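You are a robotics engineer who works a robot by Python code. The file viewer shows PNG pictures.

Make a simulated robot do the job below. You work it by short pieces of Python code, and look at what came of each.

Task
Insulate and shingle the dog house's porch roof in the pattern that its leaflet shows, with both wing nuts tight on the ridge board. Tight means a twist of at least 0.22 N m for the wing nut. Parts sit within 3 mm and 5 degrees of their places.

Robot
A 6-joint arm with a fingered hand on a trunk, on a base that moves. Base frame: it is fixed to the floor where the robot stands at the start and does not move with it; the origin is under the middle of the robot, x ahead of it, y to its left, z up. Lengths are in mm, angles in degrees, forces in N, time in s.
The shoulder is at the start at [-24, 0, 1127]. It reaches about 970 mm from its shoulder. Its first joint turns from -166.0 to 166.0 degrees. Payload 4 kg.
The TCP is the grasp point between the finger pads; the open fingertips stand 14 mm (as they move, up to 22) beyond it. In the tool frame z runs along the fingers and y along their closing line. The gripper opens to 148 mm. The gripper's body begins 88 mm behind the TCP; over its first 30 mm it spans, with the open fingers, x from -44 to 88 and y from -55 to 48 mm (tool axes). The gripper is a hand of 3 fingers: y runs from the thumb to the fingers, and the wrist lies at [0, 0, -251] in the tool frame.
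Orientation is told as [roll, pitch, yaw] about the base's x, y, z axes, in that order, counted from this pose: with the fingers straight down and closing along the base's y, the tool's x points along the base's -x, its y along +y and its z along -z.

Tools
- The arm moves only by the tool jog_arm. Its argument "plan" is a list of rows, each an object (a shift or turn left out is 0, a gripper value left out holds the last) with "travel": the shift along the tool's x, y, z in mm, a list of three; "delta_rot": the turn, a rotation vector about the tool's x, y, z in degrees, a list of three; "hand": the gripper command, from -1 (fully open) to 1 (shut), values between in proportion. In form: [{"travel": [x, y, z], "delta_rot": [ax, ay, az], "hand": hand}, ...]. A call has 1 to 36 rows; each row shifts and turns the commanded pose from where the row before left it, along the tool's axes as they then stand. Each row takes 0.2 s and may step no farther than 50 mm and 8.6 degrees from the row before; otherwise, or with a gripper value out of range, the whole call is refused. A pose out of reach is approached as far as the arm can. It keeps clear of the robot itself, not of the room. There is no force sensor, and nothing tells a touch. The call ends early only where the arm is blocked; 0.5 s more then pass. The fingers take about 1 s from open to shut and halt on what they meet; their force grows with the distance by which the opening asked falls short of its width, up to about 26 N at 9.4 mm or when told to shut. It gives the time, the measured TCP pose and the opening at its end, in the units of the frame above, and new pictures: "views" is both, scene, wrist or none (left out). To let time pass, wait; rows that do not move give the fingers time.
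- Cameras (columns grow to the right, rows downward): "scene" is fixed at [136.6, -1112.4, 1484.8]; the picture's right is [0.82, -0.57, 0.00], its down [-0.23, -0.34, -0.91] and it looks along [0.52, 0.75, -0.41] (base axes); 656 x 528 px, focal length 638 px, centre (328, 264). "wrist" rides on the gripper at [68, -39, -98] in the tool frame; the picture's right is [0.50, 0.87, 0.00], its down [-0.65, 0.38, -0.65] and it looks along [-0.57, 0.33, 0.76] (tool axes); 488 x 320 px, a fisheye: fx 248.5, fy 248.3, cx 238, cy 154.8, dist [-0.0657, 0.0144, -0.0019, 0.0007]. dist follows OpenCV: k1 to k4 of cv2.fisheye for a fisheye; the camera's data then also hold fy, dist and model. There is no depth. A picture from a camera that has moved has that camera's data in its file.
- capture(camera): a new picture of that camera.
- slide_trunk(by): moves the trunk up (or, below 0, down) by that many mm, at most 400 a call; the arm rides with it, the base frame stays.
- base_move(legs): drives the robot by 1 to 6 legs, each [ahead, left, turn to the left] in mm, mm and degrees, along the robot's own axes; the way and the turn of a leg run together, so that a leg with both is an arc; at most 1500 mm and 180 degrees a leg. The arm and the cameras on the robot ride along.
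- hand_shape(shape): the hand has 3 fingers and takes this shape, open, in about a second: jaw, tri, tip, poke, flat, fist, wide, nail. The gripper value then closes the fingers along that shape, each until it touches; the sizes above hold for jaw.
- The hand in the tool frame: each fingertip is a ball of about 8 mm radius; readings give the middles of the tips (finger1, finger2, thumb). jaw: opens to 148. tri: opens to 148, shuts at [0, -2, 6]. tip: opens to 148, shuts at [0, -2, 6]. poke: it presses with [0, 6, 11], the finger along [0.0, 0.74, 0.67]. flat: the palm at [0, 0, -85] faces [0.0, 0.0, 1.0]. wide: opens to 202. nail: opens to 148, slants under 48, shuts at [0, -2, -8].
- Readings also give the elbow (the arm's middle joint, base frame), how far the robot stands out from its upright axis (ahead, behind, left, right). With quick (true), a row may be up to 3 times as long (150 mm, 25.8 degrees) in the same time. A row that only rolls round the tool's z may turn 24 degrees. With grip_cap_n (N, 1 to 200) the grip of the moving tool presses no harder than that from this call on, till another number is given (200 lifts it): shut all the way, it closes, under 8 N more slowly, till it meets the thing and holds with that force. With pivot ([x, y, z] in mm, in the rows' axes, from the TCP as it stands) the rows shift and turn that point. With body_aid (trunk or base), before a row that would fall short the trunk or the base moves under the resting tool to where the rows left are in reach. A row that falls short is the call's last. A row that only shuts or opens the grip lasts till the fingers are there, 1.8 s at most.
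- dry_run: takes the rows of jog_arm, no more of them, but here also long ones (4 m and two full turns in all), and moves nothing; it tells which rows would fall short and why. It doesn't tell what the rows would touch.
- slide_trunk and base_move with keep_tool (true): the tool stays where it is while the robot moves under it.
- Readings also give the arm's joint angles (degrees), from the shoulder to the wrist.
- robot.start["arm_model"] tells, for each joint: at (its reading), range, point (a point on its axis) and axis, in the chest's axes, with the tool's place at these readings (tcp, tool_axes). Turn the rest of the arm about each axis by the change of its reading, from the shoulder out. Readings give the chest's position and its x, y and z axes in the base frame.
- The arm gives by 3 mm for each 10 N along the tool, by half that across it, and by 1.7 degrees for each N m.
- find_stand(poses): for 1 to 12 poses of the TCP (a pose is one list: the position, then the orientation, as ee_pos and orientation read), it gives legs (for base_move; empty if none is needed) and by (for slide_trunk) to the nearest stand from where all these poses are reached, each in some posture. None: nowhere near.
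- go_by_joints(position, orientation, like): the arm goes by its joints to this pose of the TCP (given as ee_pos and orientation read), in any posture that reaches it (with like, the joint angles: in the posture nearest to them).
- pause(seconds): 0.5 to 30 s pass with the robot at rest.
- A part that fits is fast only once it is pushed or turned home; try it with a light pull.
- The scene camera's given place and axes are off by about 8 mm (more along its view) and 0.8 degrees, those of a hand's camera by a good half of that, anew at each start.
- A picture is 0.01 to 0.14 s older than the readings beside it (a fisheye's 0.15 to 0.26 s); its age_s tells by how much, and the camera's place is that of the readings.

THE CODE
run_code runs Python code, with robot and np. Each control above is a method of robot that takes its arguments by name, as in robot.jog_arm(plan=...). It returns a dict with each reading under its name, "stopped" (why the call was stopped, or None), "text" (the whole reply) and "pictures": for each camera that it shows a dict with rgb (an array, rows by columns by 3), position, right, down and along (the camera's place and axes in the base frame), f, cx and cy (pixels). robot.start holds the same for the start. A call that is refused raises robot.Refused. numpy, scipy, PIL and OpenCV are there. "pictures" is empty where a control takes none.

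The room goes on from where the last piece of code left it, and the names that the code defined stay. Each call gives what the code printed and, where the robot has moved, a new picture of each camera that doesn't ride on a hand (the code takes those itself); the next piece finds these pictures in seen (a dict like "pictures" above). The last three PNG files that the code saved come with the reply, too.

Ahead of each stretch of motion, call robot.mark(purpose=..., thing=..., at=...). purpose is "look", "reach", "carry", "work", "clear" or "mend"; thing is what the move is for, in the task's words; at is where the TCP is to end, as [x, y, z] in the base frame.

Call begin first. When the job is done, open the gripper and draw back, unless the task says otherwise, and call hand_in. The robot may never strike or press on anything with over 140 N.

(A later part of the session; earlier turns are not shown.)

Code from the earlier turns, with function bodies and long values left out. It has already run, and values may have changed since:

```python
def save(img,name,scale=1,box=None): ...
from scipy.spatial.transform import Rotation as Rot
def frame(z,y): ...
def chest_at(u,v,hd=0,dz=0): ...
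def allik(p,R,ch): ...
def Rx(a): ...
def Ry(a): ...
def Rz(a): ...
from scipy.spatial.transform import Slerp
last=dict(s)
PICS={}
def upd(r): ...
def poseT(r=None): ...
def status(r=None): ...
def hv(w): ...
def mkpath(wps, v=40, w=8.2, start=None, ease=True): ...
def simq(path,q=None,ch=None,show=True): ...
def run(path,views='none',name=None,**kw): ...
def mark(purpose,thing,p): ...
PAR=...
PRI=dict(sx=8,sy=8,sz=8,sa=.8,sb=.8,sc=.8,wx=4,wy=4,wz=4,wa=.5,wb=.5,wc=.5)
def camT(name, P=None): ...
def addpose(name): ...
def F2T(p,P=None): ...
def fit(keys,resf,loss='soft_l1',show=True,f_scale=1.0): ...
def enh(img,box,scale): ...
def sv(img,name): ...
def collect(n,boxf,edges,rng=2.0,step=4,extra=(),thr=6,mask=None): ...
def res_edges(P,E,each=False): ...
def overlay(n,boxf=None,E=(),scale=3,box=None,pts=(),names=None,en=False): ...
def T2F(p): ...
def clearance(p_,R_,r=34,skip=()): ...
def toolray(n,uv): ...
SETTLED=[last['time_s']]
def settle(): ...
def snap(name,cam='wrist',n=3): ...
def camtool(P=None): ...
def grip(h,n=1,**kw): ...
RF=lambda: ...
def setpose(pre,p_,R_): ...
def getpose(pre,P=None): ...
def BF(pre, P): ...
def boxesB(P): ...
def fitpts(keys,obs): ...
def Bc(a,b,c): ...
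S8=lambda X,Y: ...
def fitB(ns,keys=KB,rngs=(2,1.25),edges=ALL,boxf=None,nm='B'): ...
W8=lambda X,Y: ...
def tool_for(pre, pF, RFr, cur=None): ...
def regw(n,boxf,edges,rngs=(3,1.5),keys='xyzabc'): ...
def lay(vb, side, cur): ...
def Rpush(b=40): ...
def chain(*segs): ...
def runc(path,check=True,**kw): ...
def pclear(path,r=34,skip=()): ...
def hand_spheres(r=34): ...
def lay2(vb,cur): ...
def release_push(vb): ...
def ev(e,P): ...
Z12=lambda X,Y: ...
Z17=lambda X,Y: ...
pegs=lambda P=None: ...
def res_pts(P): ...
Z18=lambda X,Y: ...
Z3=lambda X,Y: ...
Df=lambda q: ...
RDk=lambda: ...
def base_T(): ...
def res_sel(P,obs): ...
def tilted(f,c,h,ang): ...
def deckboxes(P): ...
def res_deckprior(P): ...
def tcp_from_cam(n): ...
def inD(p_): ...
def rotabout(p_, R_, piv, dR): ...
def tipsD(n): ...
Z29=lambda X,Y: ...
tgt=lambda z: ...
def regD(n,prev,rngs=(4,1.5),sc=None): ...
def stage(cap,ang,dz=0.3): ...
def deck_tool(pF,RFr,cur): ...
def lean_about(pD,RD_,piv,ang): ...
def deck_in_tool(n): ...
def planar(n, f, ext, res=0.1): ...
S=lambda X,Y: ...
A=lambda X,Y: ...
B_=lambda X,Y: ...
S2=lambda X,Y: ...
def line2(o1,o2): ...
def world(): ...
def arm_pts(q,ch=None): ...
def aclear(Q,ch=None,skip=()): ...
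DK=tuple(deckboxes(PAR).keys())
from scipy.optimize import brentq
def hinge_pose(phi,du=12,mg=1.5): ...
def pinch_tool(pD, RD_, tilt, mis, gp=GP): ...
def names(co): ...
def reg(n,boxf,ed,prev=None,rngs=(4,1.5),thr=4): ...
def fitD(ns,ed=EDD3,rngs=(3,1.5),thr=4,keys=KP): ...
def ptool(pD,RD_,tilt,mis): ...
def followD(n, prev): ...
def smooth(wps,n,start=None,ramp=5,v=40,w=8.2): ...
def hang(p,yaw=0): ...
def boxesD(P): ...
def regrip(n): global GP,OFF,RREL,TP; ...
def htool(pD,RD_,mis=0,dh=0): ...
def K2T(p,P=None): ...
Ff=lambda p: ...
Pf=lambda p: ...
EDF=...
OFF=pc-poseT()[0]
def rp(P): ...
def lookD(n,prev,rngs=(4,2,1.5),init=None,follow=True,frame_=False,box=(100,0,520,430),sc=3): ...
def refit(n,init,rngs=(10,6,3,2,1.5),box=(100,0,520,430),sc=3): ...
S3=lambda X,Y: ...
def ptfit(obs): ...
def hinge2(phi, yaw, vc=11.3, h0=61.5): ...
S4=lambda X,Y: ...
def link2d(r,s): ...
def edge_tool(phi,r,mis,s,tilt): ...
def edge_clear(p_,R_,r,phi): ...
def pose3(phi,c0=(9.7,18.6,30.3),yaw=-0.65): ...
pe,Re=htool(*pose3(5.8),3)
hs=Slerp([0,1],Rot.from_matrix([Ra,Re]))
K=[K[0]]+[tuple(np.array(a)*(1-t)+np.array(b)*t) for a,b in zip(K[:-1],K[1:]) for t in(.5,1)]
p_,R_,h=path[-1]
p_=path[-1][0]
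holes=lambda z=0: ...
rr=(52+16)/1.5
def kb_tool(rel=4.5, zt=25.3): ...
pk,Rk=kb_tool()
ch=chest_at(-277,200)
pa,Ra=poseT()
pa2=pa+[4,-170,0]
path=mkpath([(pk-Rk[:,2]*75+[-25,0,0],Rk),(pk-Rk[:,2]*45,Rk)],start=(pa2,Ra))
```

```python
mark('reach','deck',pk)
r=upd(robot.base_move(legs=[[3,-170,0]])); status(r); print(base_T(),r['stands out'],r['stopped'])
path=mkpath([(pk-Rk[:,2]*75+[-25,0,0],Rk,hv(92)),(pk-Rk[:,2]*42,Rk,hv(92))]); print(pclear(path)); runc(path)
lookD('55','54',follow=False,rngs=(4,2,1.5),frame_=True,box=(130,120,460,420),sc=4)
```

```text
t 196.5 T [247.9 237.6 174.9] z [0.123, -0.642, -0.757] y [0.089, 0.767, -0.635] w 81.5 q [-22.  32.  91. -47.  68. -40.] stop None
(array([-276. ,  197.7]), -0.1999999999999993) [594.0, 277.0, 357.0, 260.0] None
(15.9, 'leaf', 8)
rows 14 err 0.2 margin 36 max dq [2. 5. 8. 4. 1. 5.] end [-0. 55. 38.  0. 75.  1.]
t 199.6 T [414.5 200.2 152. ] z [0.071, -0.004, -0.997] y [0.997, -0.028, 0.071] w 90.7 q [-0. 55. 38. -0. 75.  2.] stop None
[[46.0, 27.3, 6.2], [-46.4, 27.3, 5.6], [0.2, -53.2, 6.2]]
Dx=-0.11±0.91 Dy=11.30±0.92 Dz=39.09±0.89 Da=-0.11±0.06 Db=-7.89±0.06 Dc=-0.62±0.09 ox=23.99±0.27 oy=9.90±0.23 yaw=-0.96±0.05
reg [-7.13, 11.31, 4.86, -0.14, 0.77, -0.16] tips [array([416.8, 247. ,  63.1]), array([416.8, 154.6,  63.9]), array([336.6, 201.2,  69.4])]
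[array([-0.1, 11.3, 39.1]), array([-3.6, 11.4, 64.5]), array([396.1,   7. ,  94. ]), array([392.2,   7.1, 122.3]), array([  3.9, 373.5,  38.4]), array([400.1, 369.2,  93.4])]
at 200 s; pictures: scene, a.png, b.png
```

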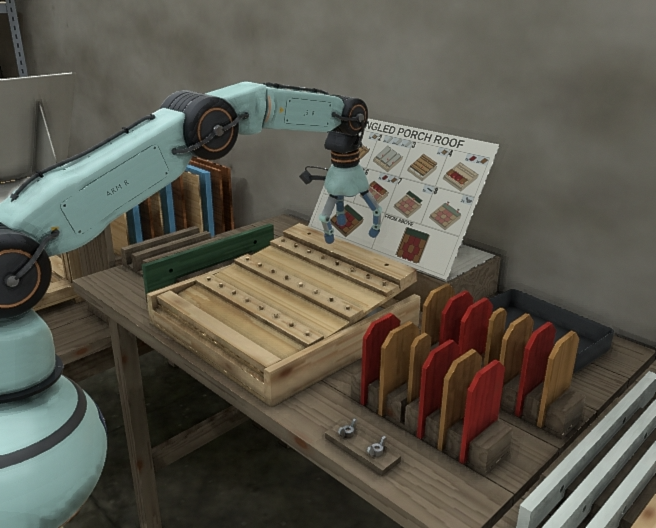

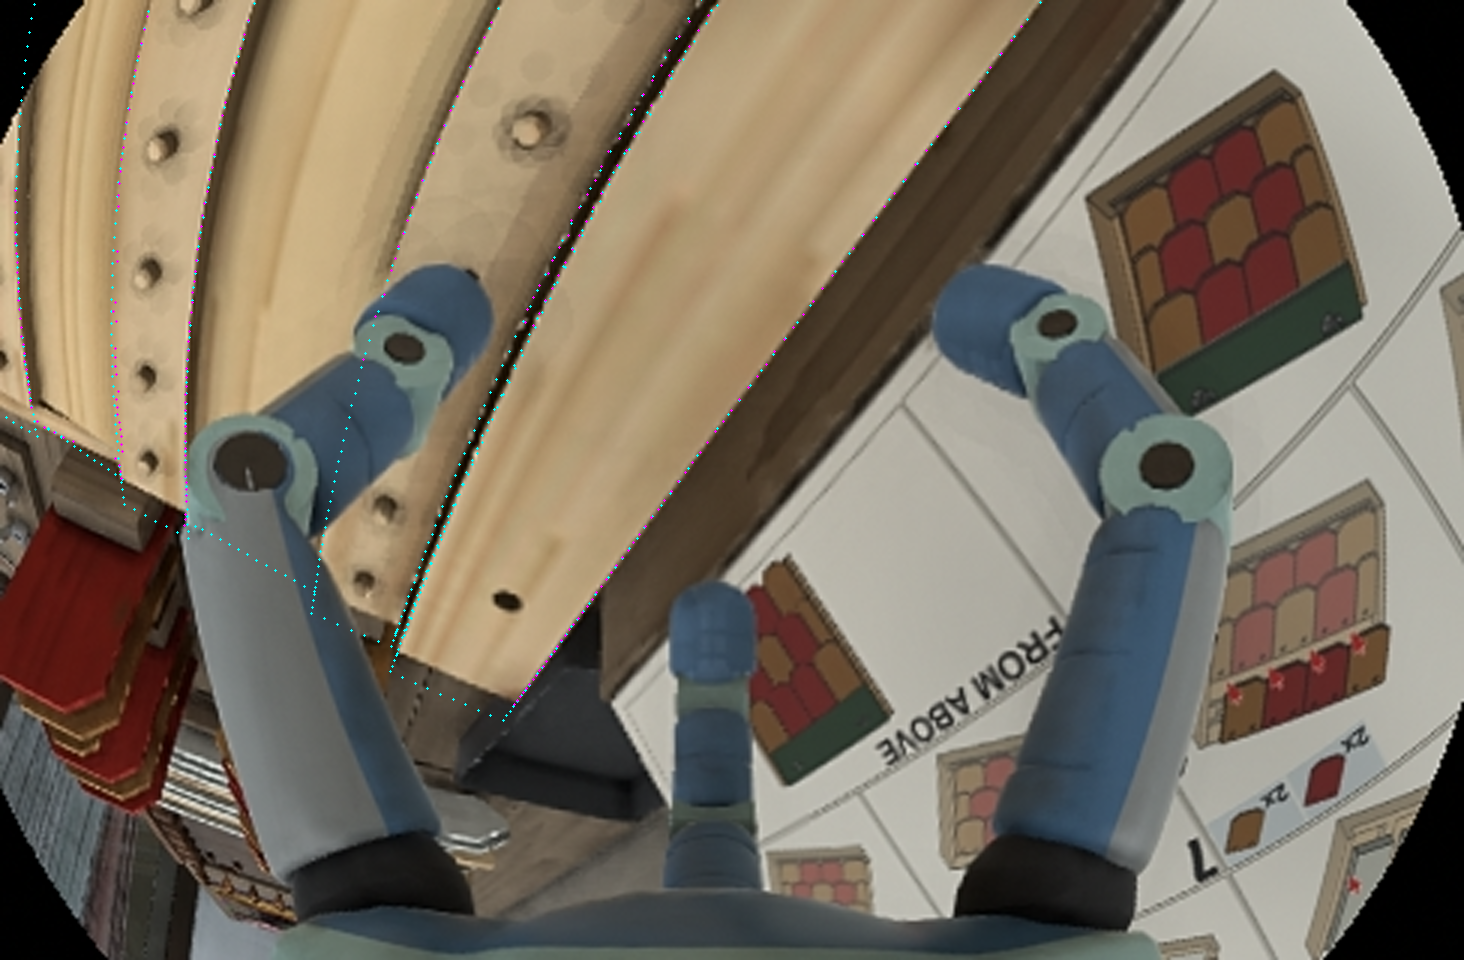

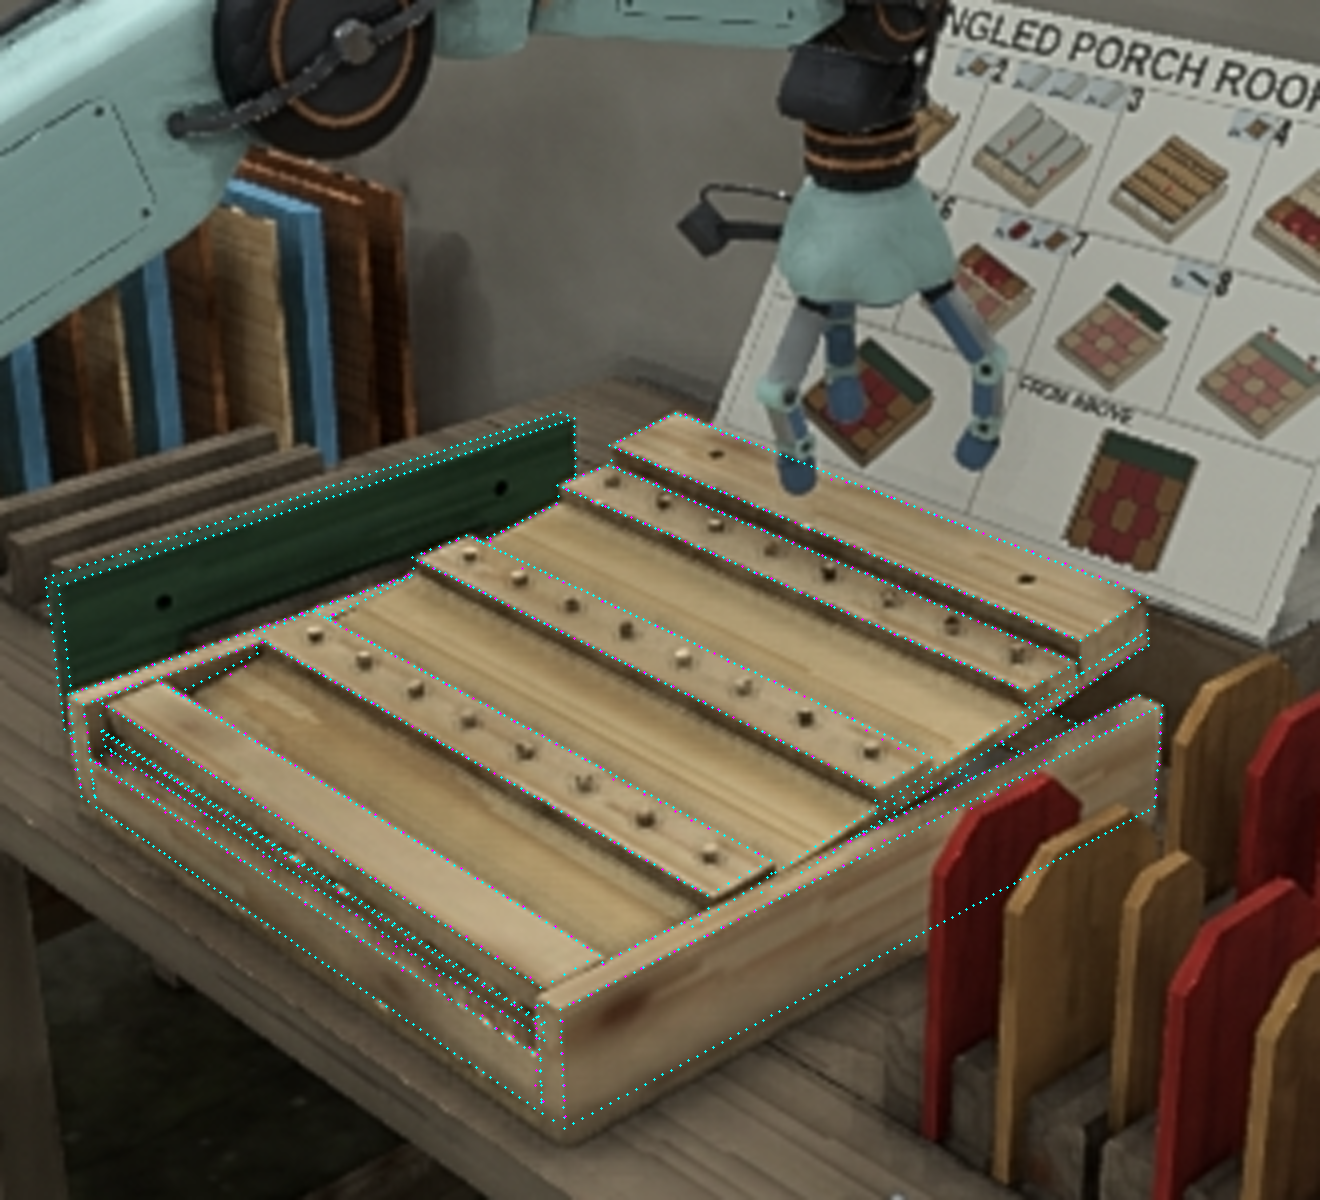

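```python
PAR.update(Dx=10.64,Dy=19.09,Dz=28.77,Da=0.17,Db=-8.62,Dc=-0.41,ox=23.39,oy=9.08,yaw=-0.94)
EDK={'bat0':'v01 v11 u01','bat1':'v01 v11 u01','bat2':'v01 v11 u01','kb':'v01 v11 u01'}
def pegtop(n,i,j,rad=3.6):
    # centre of a peg's top by its bright disc
    c=camT(n); q=np.array([PAR['b1']+i*PAR['bp'],PAR['DW']/2+(j-3.5)*PAR['pp'],PAR['ph']]); return q
E=reg('w55',deckboxes,EDK,None,rngs=(5,3,1.5))
sv(overlay('w55',boxesD,E,pts=pegs()+[Df([PAR['hu'],60.8,28.5])]),'a.png'); print(tipsD('w55'),inD(tcp_from_cam('w55')[0]))
```

```text
w55 n 293 rms 0.4 corr [0.03, 1.62, 0.43, -0.0, -0.09, 0.07]
[array([416.8, 229.2,  63.3]), array([416.7, 136.8,  64.2]), array([336.4, 183.5,  69.6])] [390.  183.3  71.7]
at 200 s; pictures: a.png
```

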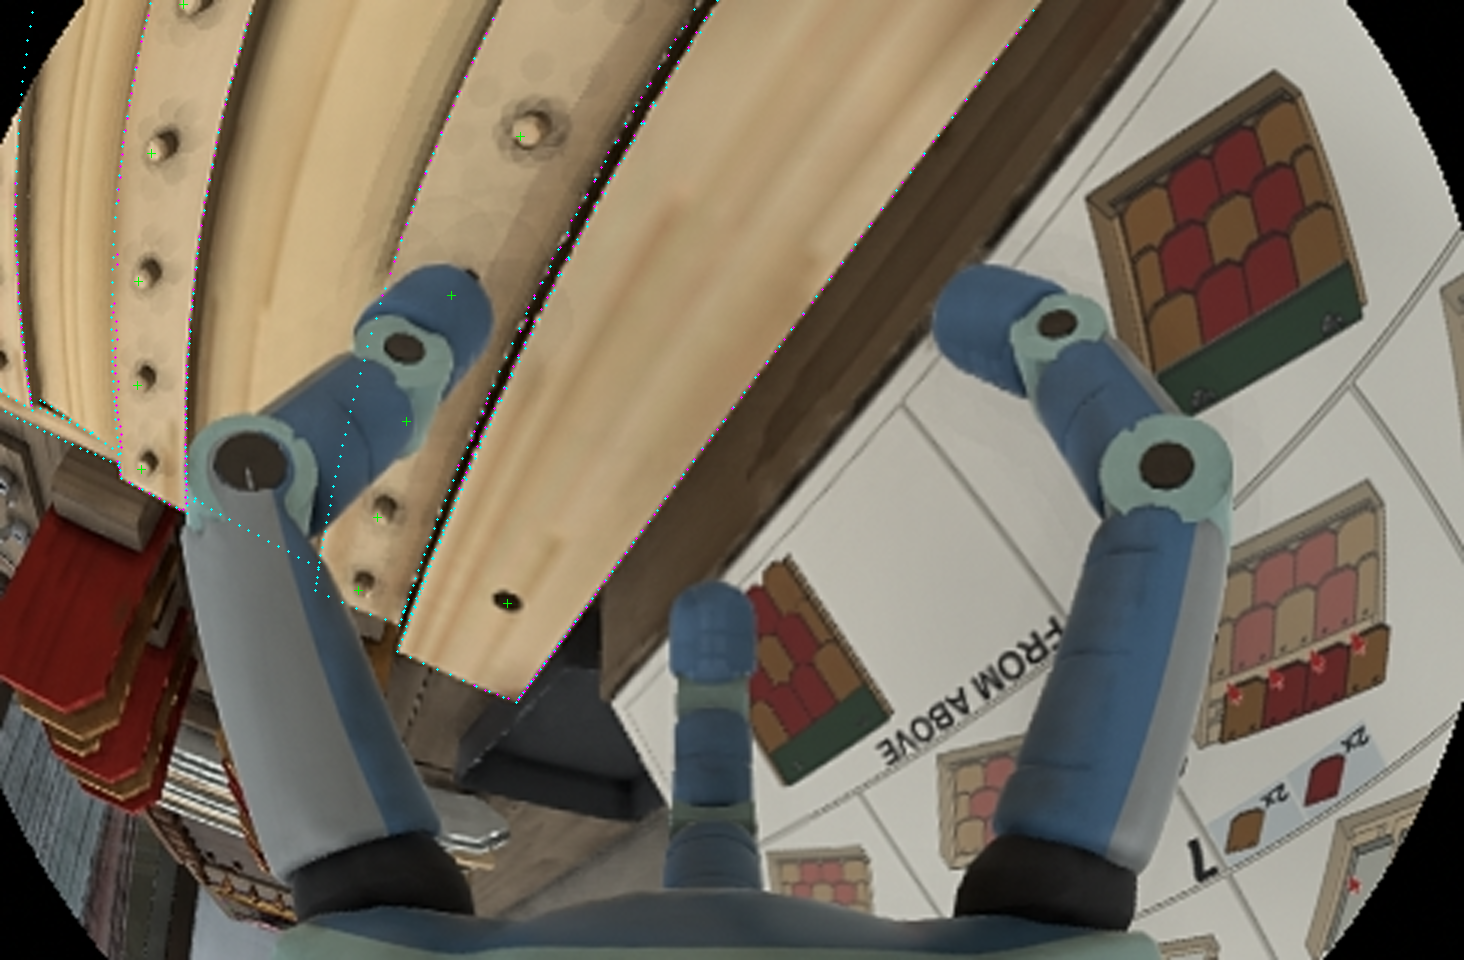

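```python
pa,Ra=poseT(); pc,Rc=tcp_from_cam('w55'); pk,Rk=kb_tool(4.5,26.0); d=pk-pc; print(d)
path=smooth([(pa+d*[1,1,.5],Ra),(pa+d,Ra)],5,ramp=2); mark('reach','deck',pa+d); runc(path)
grip(1.0,grip_cap_n=18)
upd(robot.pause(seconds=1.0)); SETTLED[0]=last['time_s']; print(last['fingertips'],last['width'])
snap('w56'); snap('s56','scene'); E=reg('w56',deckboxes,EDK,'w55',rngs=(4,2,1.5))
sv(overlay('w56',boxesD,E),'a.png'); print(tipsD('w56'),inD(tcp_from_cam('w56')[0])); sv(overlay('s56',boxesD,scale=4,box=(130,120,460,420)),'b.png')
```

```text
[  2.8  -2.1 -43.4]
rows 5 err 0.2 margin 36 max dq [0. 1. 1. 0. 2. 0.] end [ 0. 58. 40. -0. 70.  1.]
t 201.2 T [415.1 199.3 108.7] z [0.075, -0.002, -0.997] y [0.997, -0.026, 0.075] w 90.8 q [-0. 58. 41. -0. 70.  2.] stop None
t 202.5 T [415.7 199.  110.9] z [0.073, -0.002, -0.997] y [0.997, -0.026, 0.073] w 68.7 q [-0. 58. 40. -0. 70.  2.] stop None
[[34.8, 20.5, 6.0], [-35.9, 21.4, 5.7], [0.4, -44.1, 6.8]]
[[34.8, 20.5, 6.0], [-29.7, 19.5, 6.8], [0.0, -45.2, 6.1]] 65.7
w56 n 229 rms 0.37 corr [1.74, 1.24, 0.04, 0.08, 0.03, 0.12]
[array([407.1, 216. ,  21.2]), array([406.1, 151.5,  20.5]), array([341.6, 181.2,  26.1])] [387.2 181.2  28.7]
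at 204 s; pictures: scene, a.png, b.png
```

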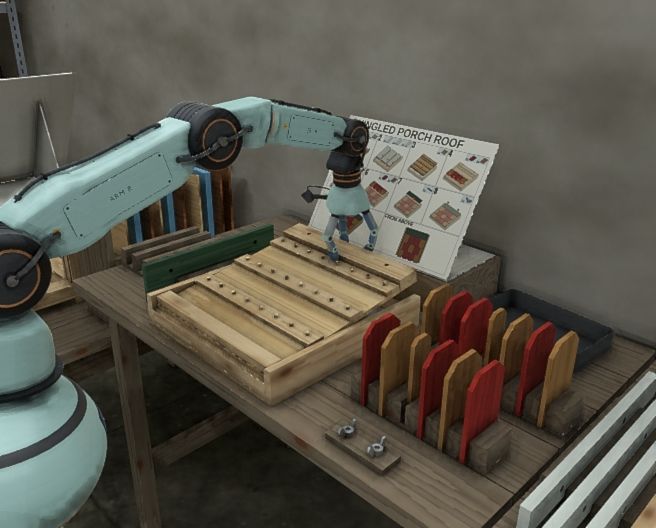

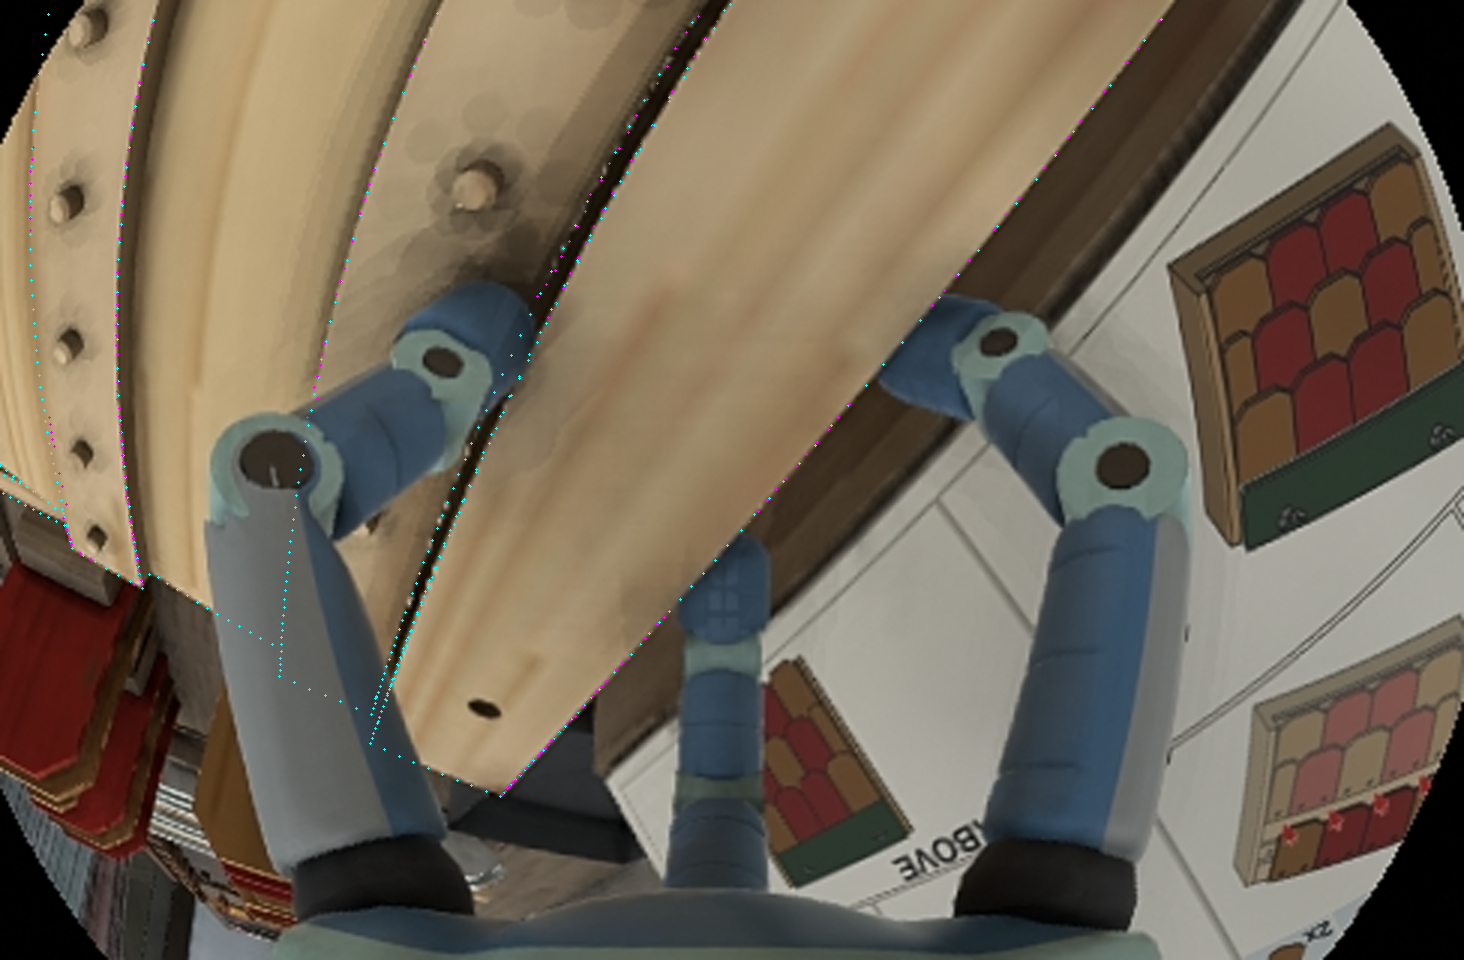

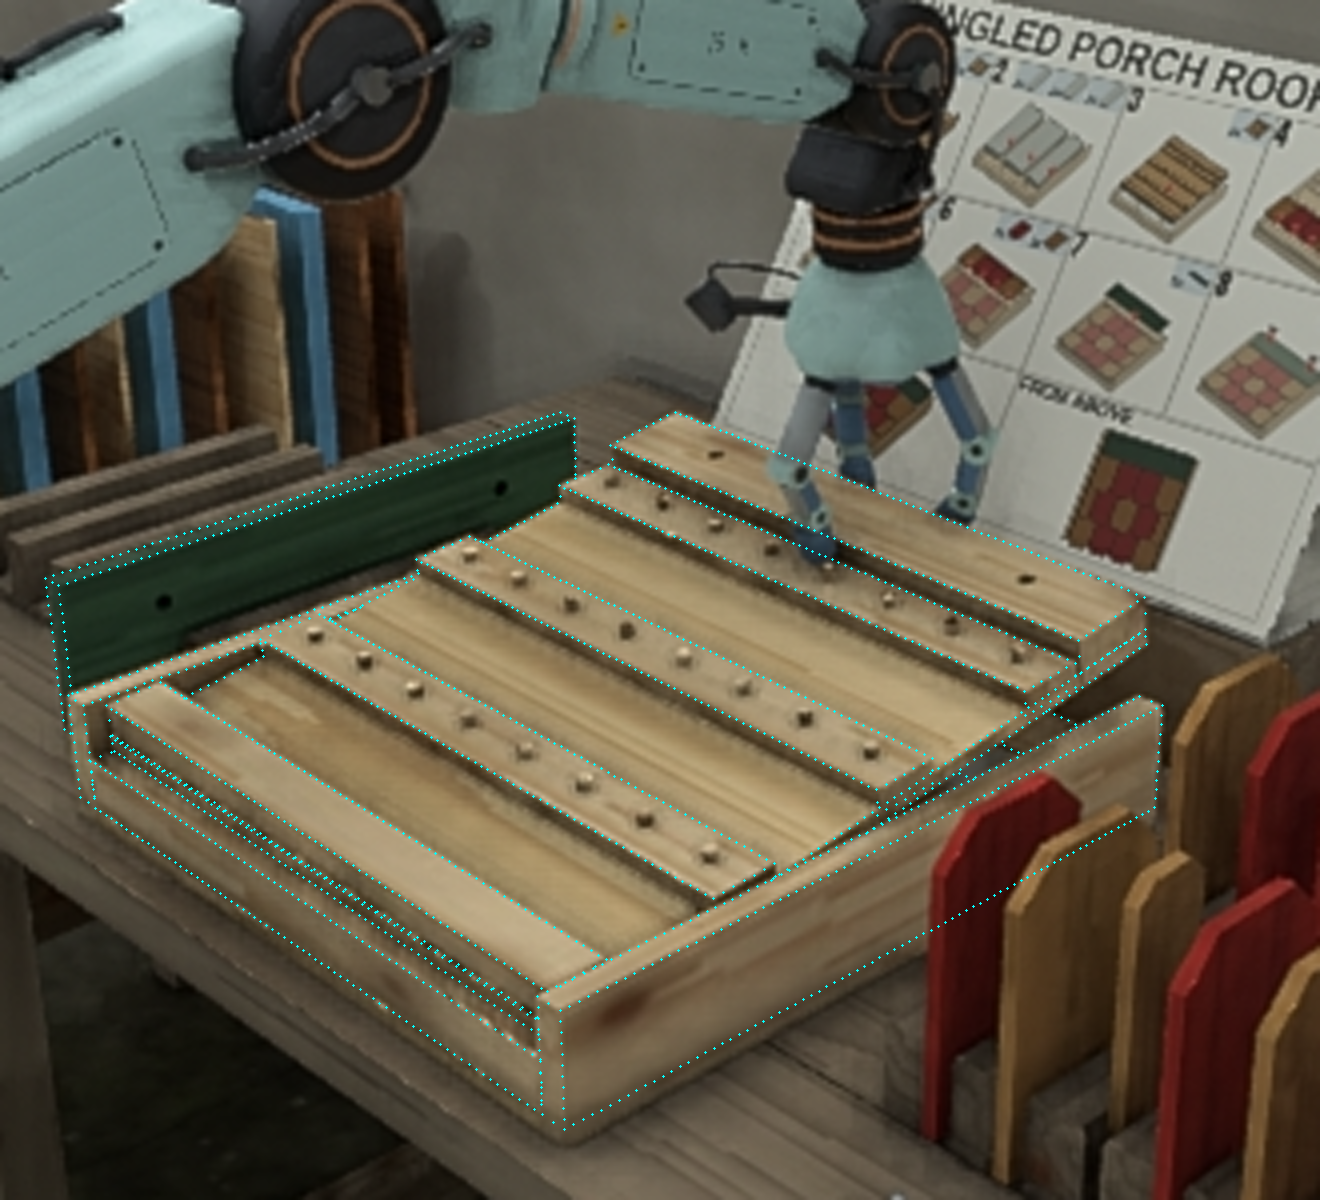

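```python
upd(robot.pause(seconds=0.6)); print(last['fingertips'],last['width'])
D54=getpose('D')
def fitDs(s,keys=('Dx','Dy','Db','Dc'),rngs=(2,1.2)):
    for rng in rngs:
        E=collect(s,boxesD,{'eave':'v01 v11 u11','bat0':'v01 v11 u01 u11','bat1':'v01 v11 u01 u11','bat2':'v01 v11 u01 u11','kb':'v01 v11 u01 u11 h00 h10','sheet':'u00'},rng,step=2,thr=4)
        fit(list(keys),lambda P:res_edges(P,E),show=rng==rngs[-1])
    print(s,holes()); return E
fitDs('s54'); fitDs('s56'); Dref=getpose('D')
pa,Ra=poseT(); d=RF()@np.array([-5.6,2.8,0])
path=[(pa,Ra,1.)]+[(pa+d*t+[0,0,z],Ra,1.) for t,z in((0,1.2),(.1,2.4),(.4,3),(.75,3),(1,3),(1,3))]
mark('work','deck',path[-1][0]); run(path)
snap('w57'); snap('s57','scene'); print(last['fingertips'])
PAR['Dx']-=4; PAR['Dc']+=.3; E=fitDs('s57',rngs=(3,2,1.2)); sv(overlay('s57',boxesD,E,scale=4,box=(130,120,460,420)),'b.png'); save(PICS['w57']['rgb'],'a.png',3)
```

```text
[[34.8, 20.5, 6.0], [-27.2, 20.1, 6.9], [0.0, -45.2, 6.1]] 64.3
Dx=11.34±0.23 Dy=18.85±0.23 Db=-8.57±0.03 Dc=-0.36±0.05
s54 [array([385.1,  77.3,  85.2]), array([386.4, 317.9,  85.9])]
Dx=11.04±0.23 Dy=18.77±0.23 Db=-8.58±0.03 Dc=-0.39±0.05
s56 [array([384.8,  77. ,  85.3]), array([386.3, 317.7,  86. ])]
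t 205.8 T [410.7 201.2 109.7] z [0.075, -0.002, -0.997] y [0.997, -0.026, 0.075] w 57.8 q [-0. 56. 44. -0. 68.  2.] stop None
[[25.5, 14.9, 6.4], [-2.8, 0.9, 4.5], [0.0, -35.5, 5.4]]
Dx=0.24±0.28 Dy=23.38±0.55 Db=-8.72±0.04 Dc=-1.20±0.08
s57 [array([374.6,  76.3,  86.2]), array([379.6, 316.9,  86.9])]
at 208 s; pictures: scene, b.png, a.png
```

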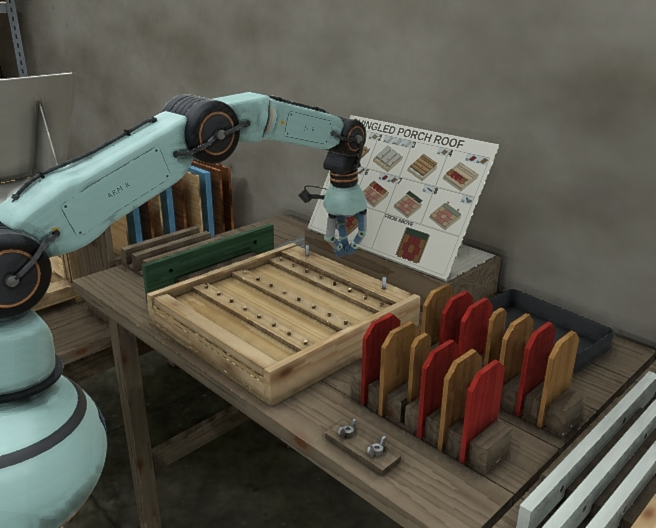

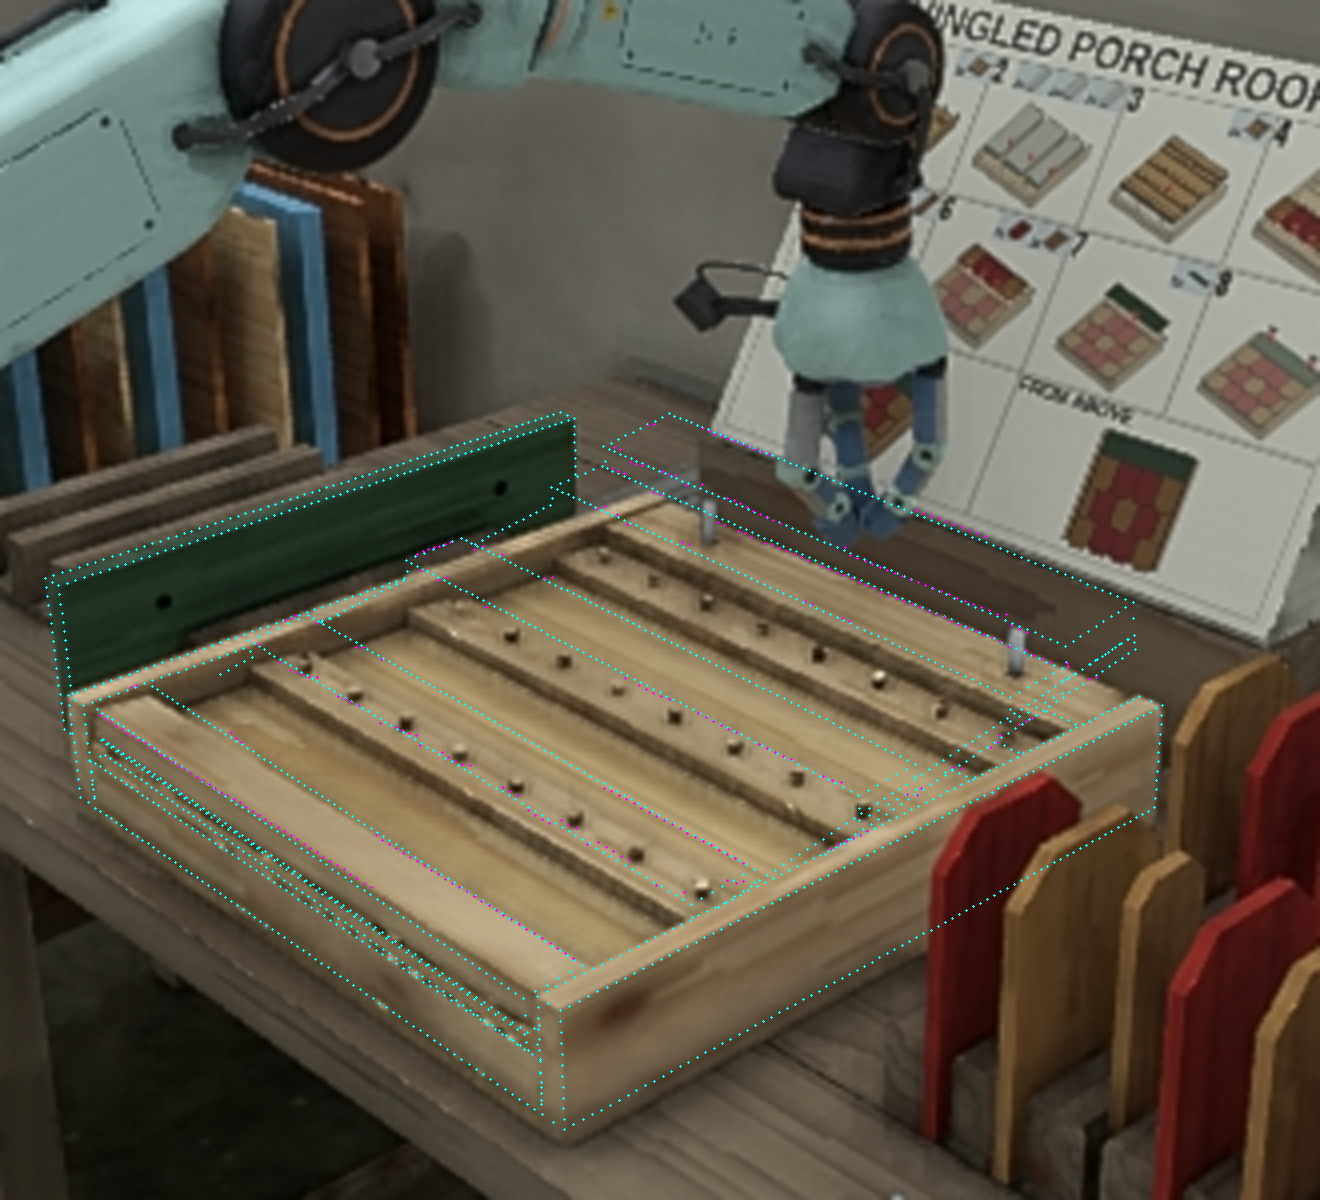

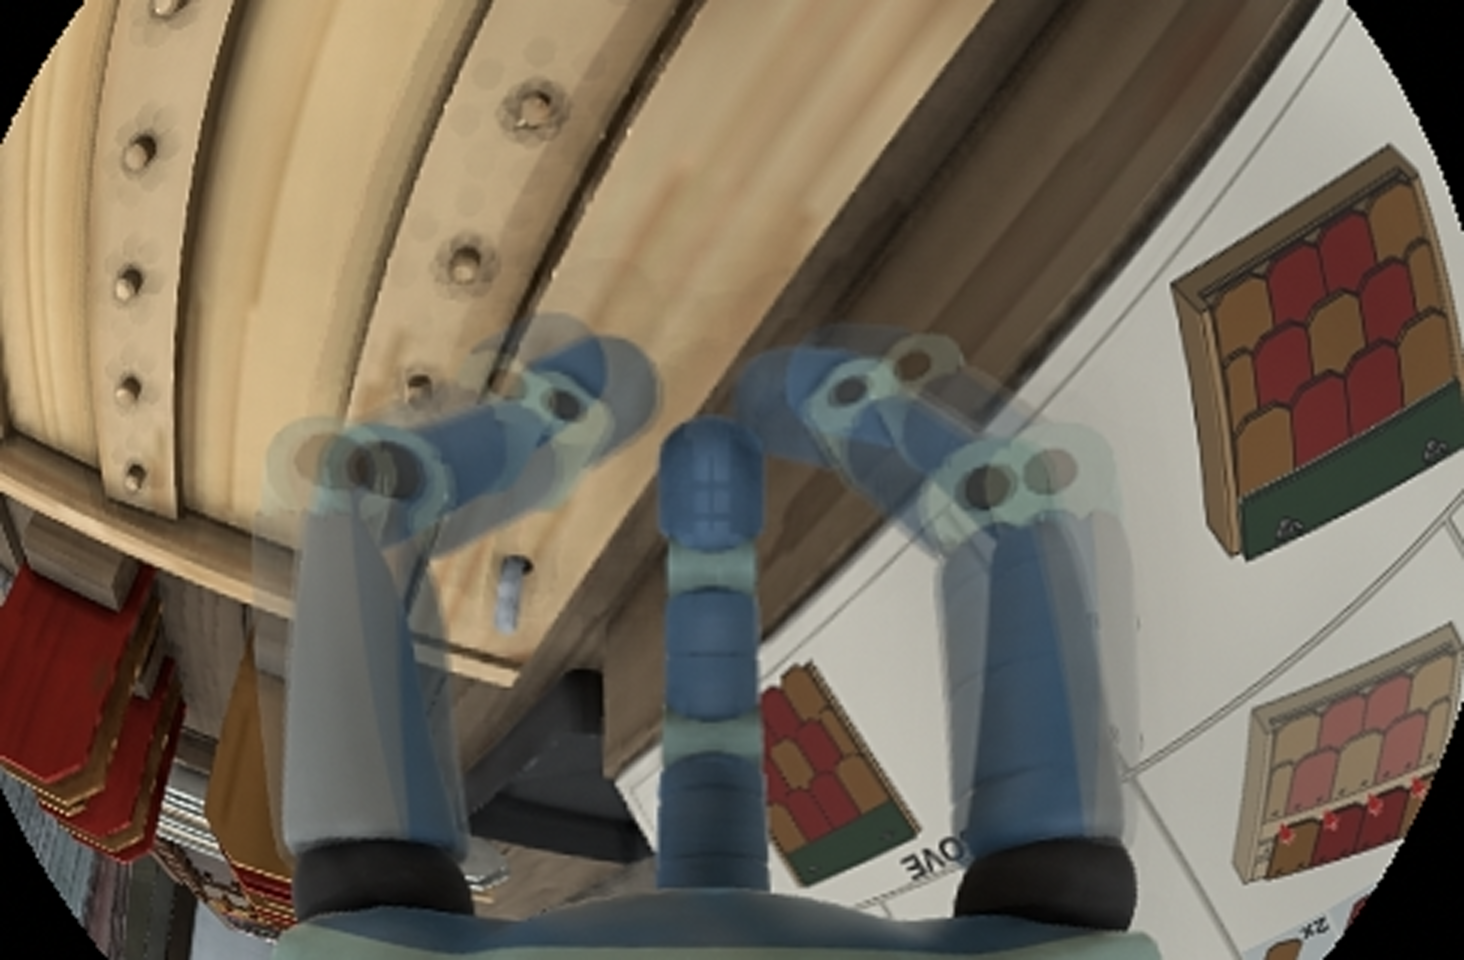

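```python
status(); snap('w58'); snap('s58','scene'); print(last['fingertips'])
setpose('D',np.array([2.4,19,28.5]),np.eye(3)); addpose('w58')
for x in 'xyzabc': PAR['w58_'+x]=PAR['w56_'+x]; PRI['w58_'+x]=2 if x in 'xyz' else .4
EDS2={'eave':'v01 v11','bat0':'v01 v11','bat1':'v01 v11','bat2':'v01 v11','kb':'v01 v11','sheet':'v00 v01'}
for rng in(3,2,1.2):
    E=collect('s58',boxesD,EDS2,rng,step=3,thr=4)+collect('s58',boxesD,EDF,rng,step=3,thr=4)+collect('w58',boxesD,dict(EDK,sideR='u01 u11 v11'),rng+1,thr=4)
    fit(['Dx','Dz','Da','Db','Dc','ox','oy','yaw']+['w58_'+x for x in 'xyzabc'],lambda P:res_edges(P,E),show=rng<2)
print([round(PAR['w58_'+x],2) for x in 'xyzabc'])
studs=lambda h:[F2T([PAR['su'],PAR[s],h]) for s in('sv1','sv2')]
sv(overlay('s58',boxesD,E,scale=4,box=(130,180,460,420),pts=studs(81.8)),'b.png'); sv(overlay('w58',boxesD,E,pts=pegs()+studs(81.8)),'a.png'); save(PICS['s58']['rgb'],'c.png',4,(130,180,460,420))
```

```text
t 206.8 T [410.7 201.2 109.8] z [0.075, -0.002, -0.997] y [0.997, -0.026, 0.075] w 36.3 q [-0. 56. 44. -0. 68.  2.] stop None
[[25.5, 14.9, 6.4], [-2.8, 0.9, 4.5], [0.0, -35.5, 5.4]]
Dx=0.94±0.47 Dz=29.15±0.48 Da=0.04±0.10 Db=-0.03±0.06 Dc=-0.09±0.11 ox=23.89±0.21 oy=9.36±0.21 yaw=-0.85±0.04
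[2.2, 1.05, -0.19, -0.01, 0.01, 0.06]
at 208 s; pictures: b.png, a.png, c.png
```

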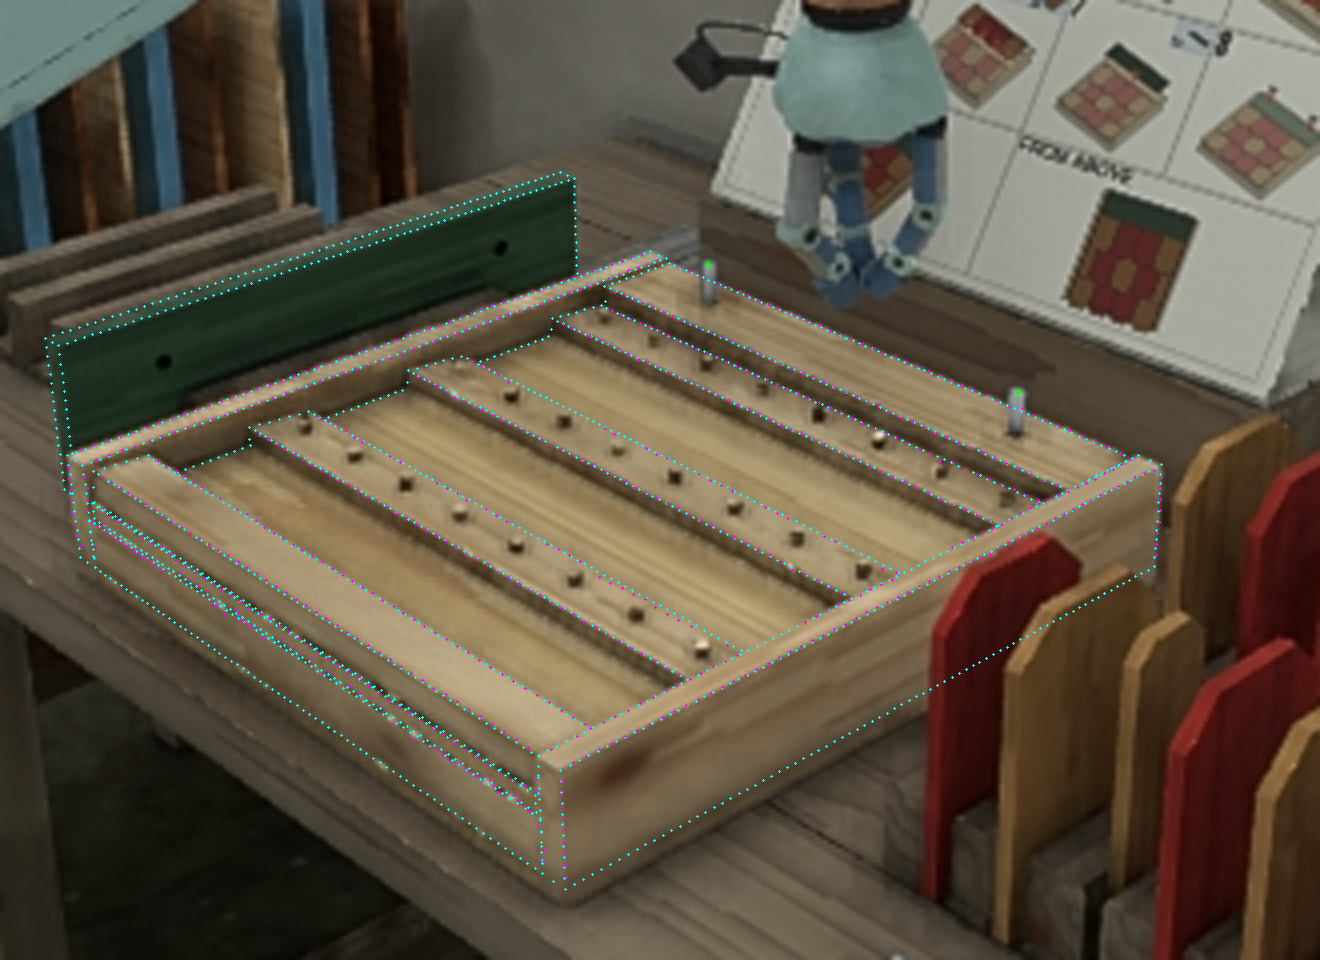

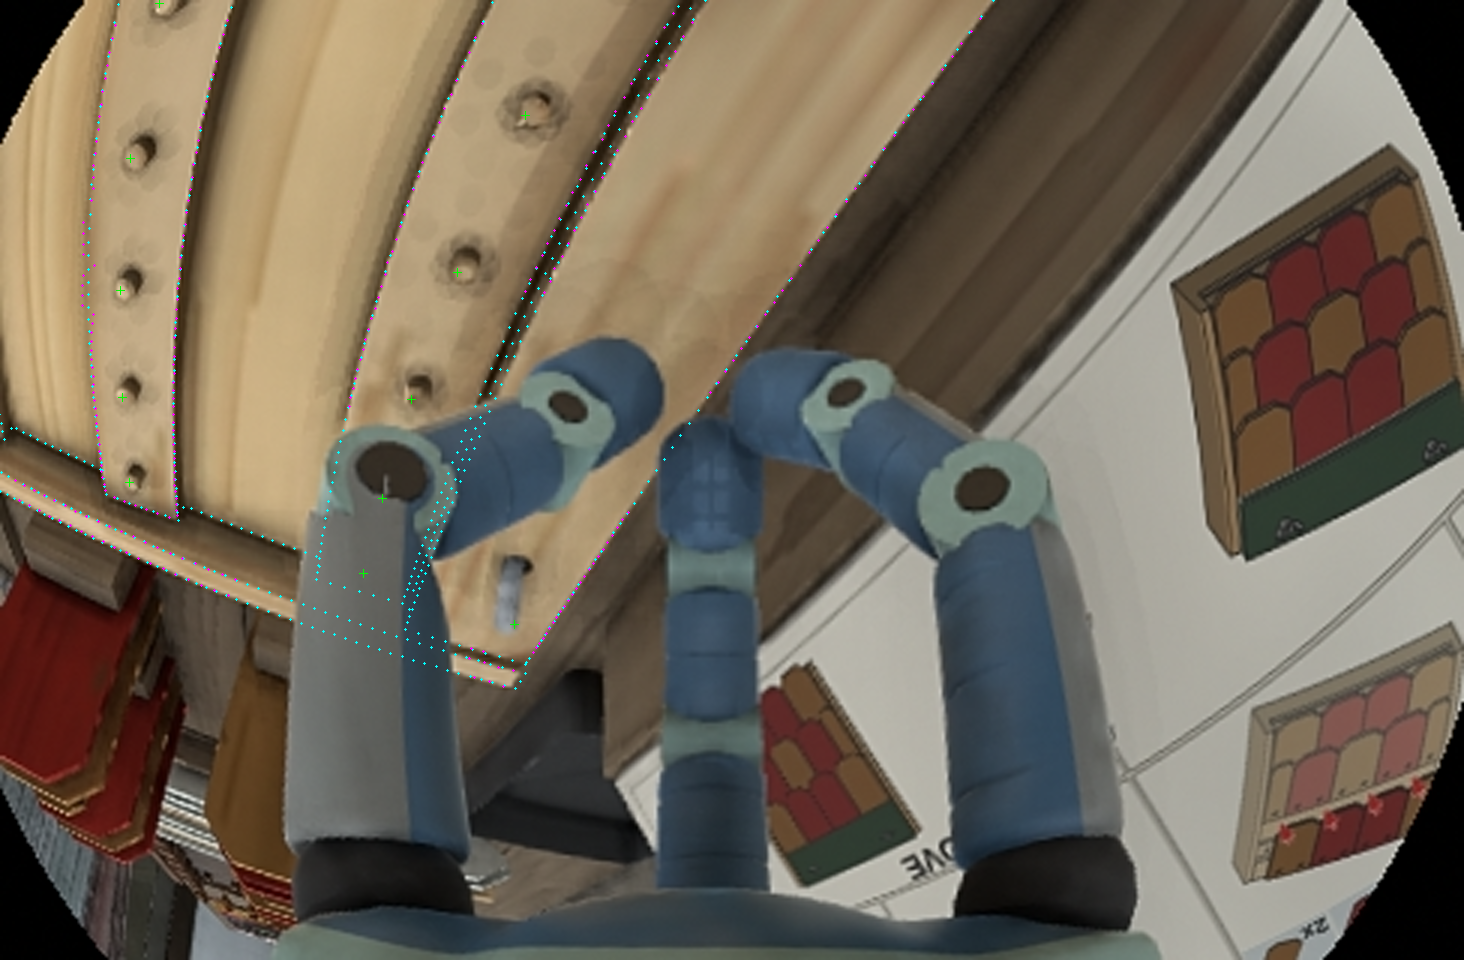

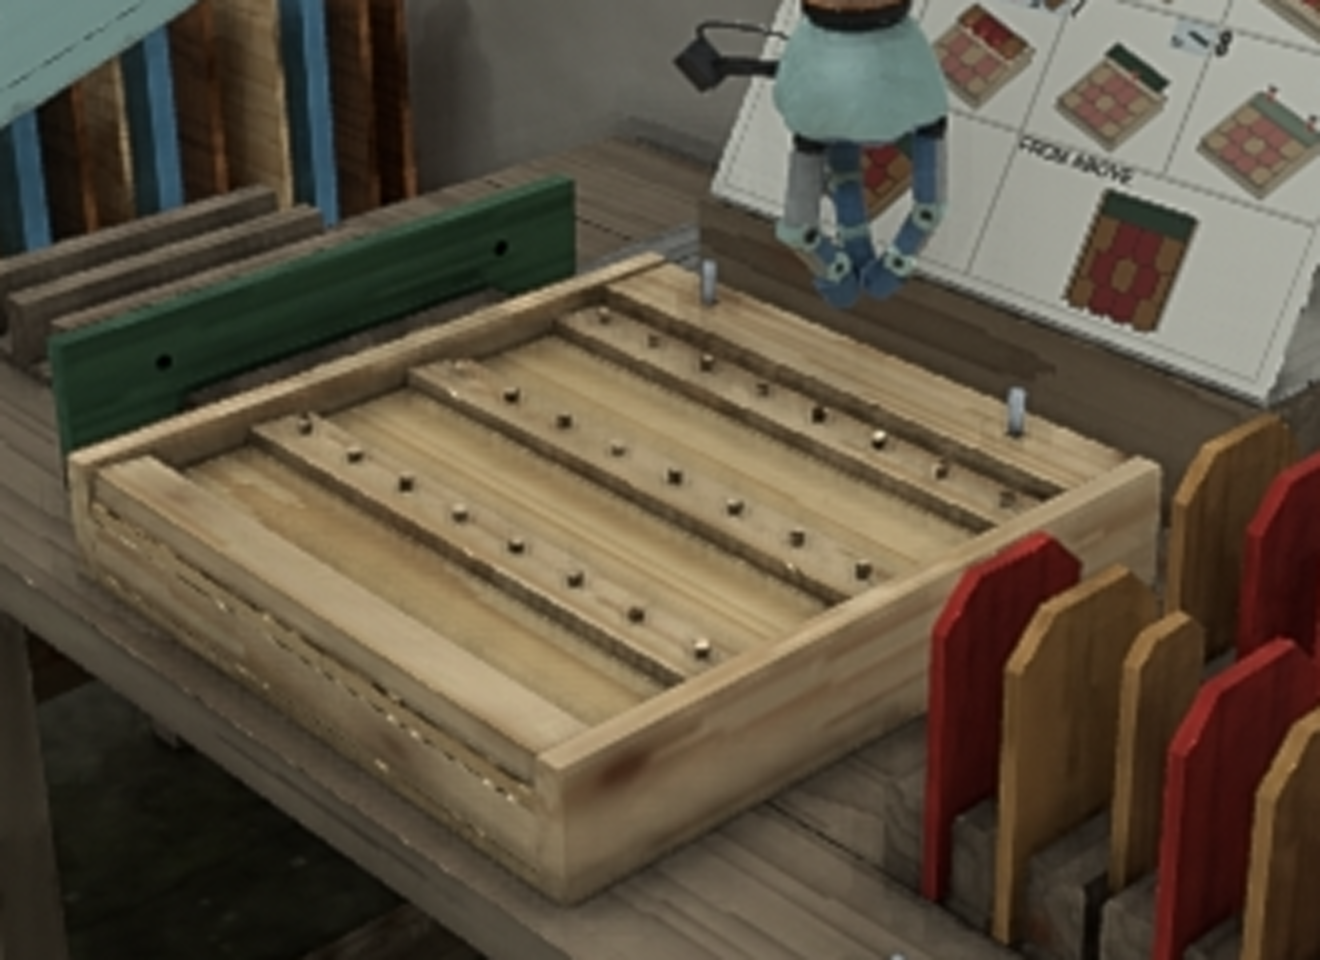

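```python
snap('s59','scene',n=8)
sv(enh(PICS['s59']['rgb'],(340,270,600,490),5),'a.png')
sv(enh(PICS['w1']['rgb'],(0,10,130,230),6),'b.png')
sv(enh(PICS['w55']['rgb'],(340,0,488,260),5),'c.png')
```

```text
at 208 s; pictures: a.png, b.png, c.png
```

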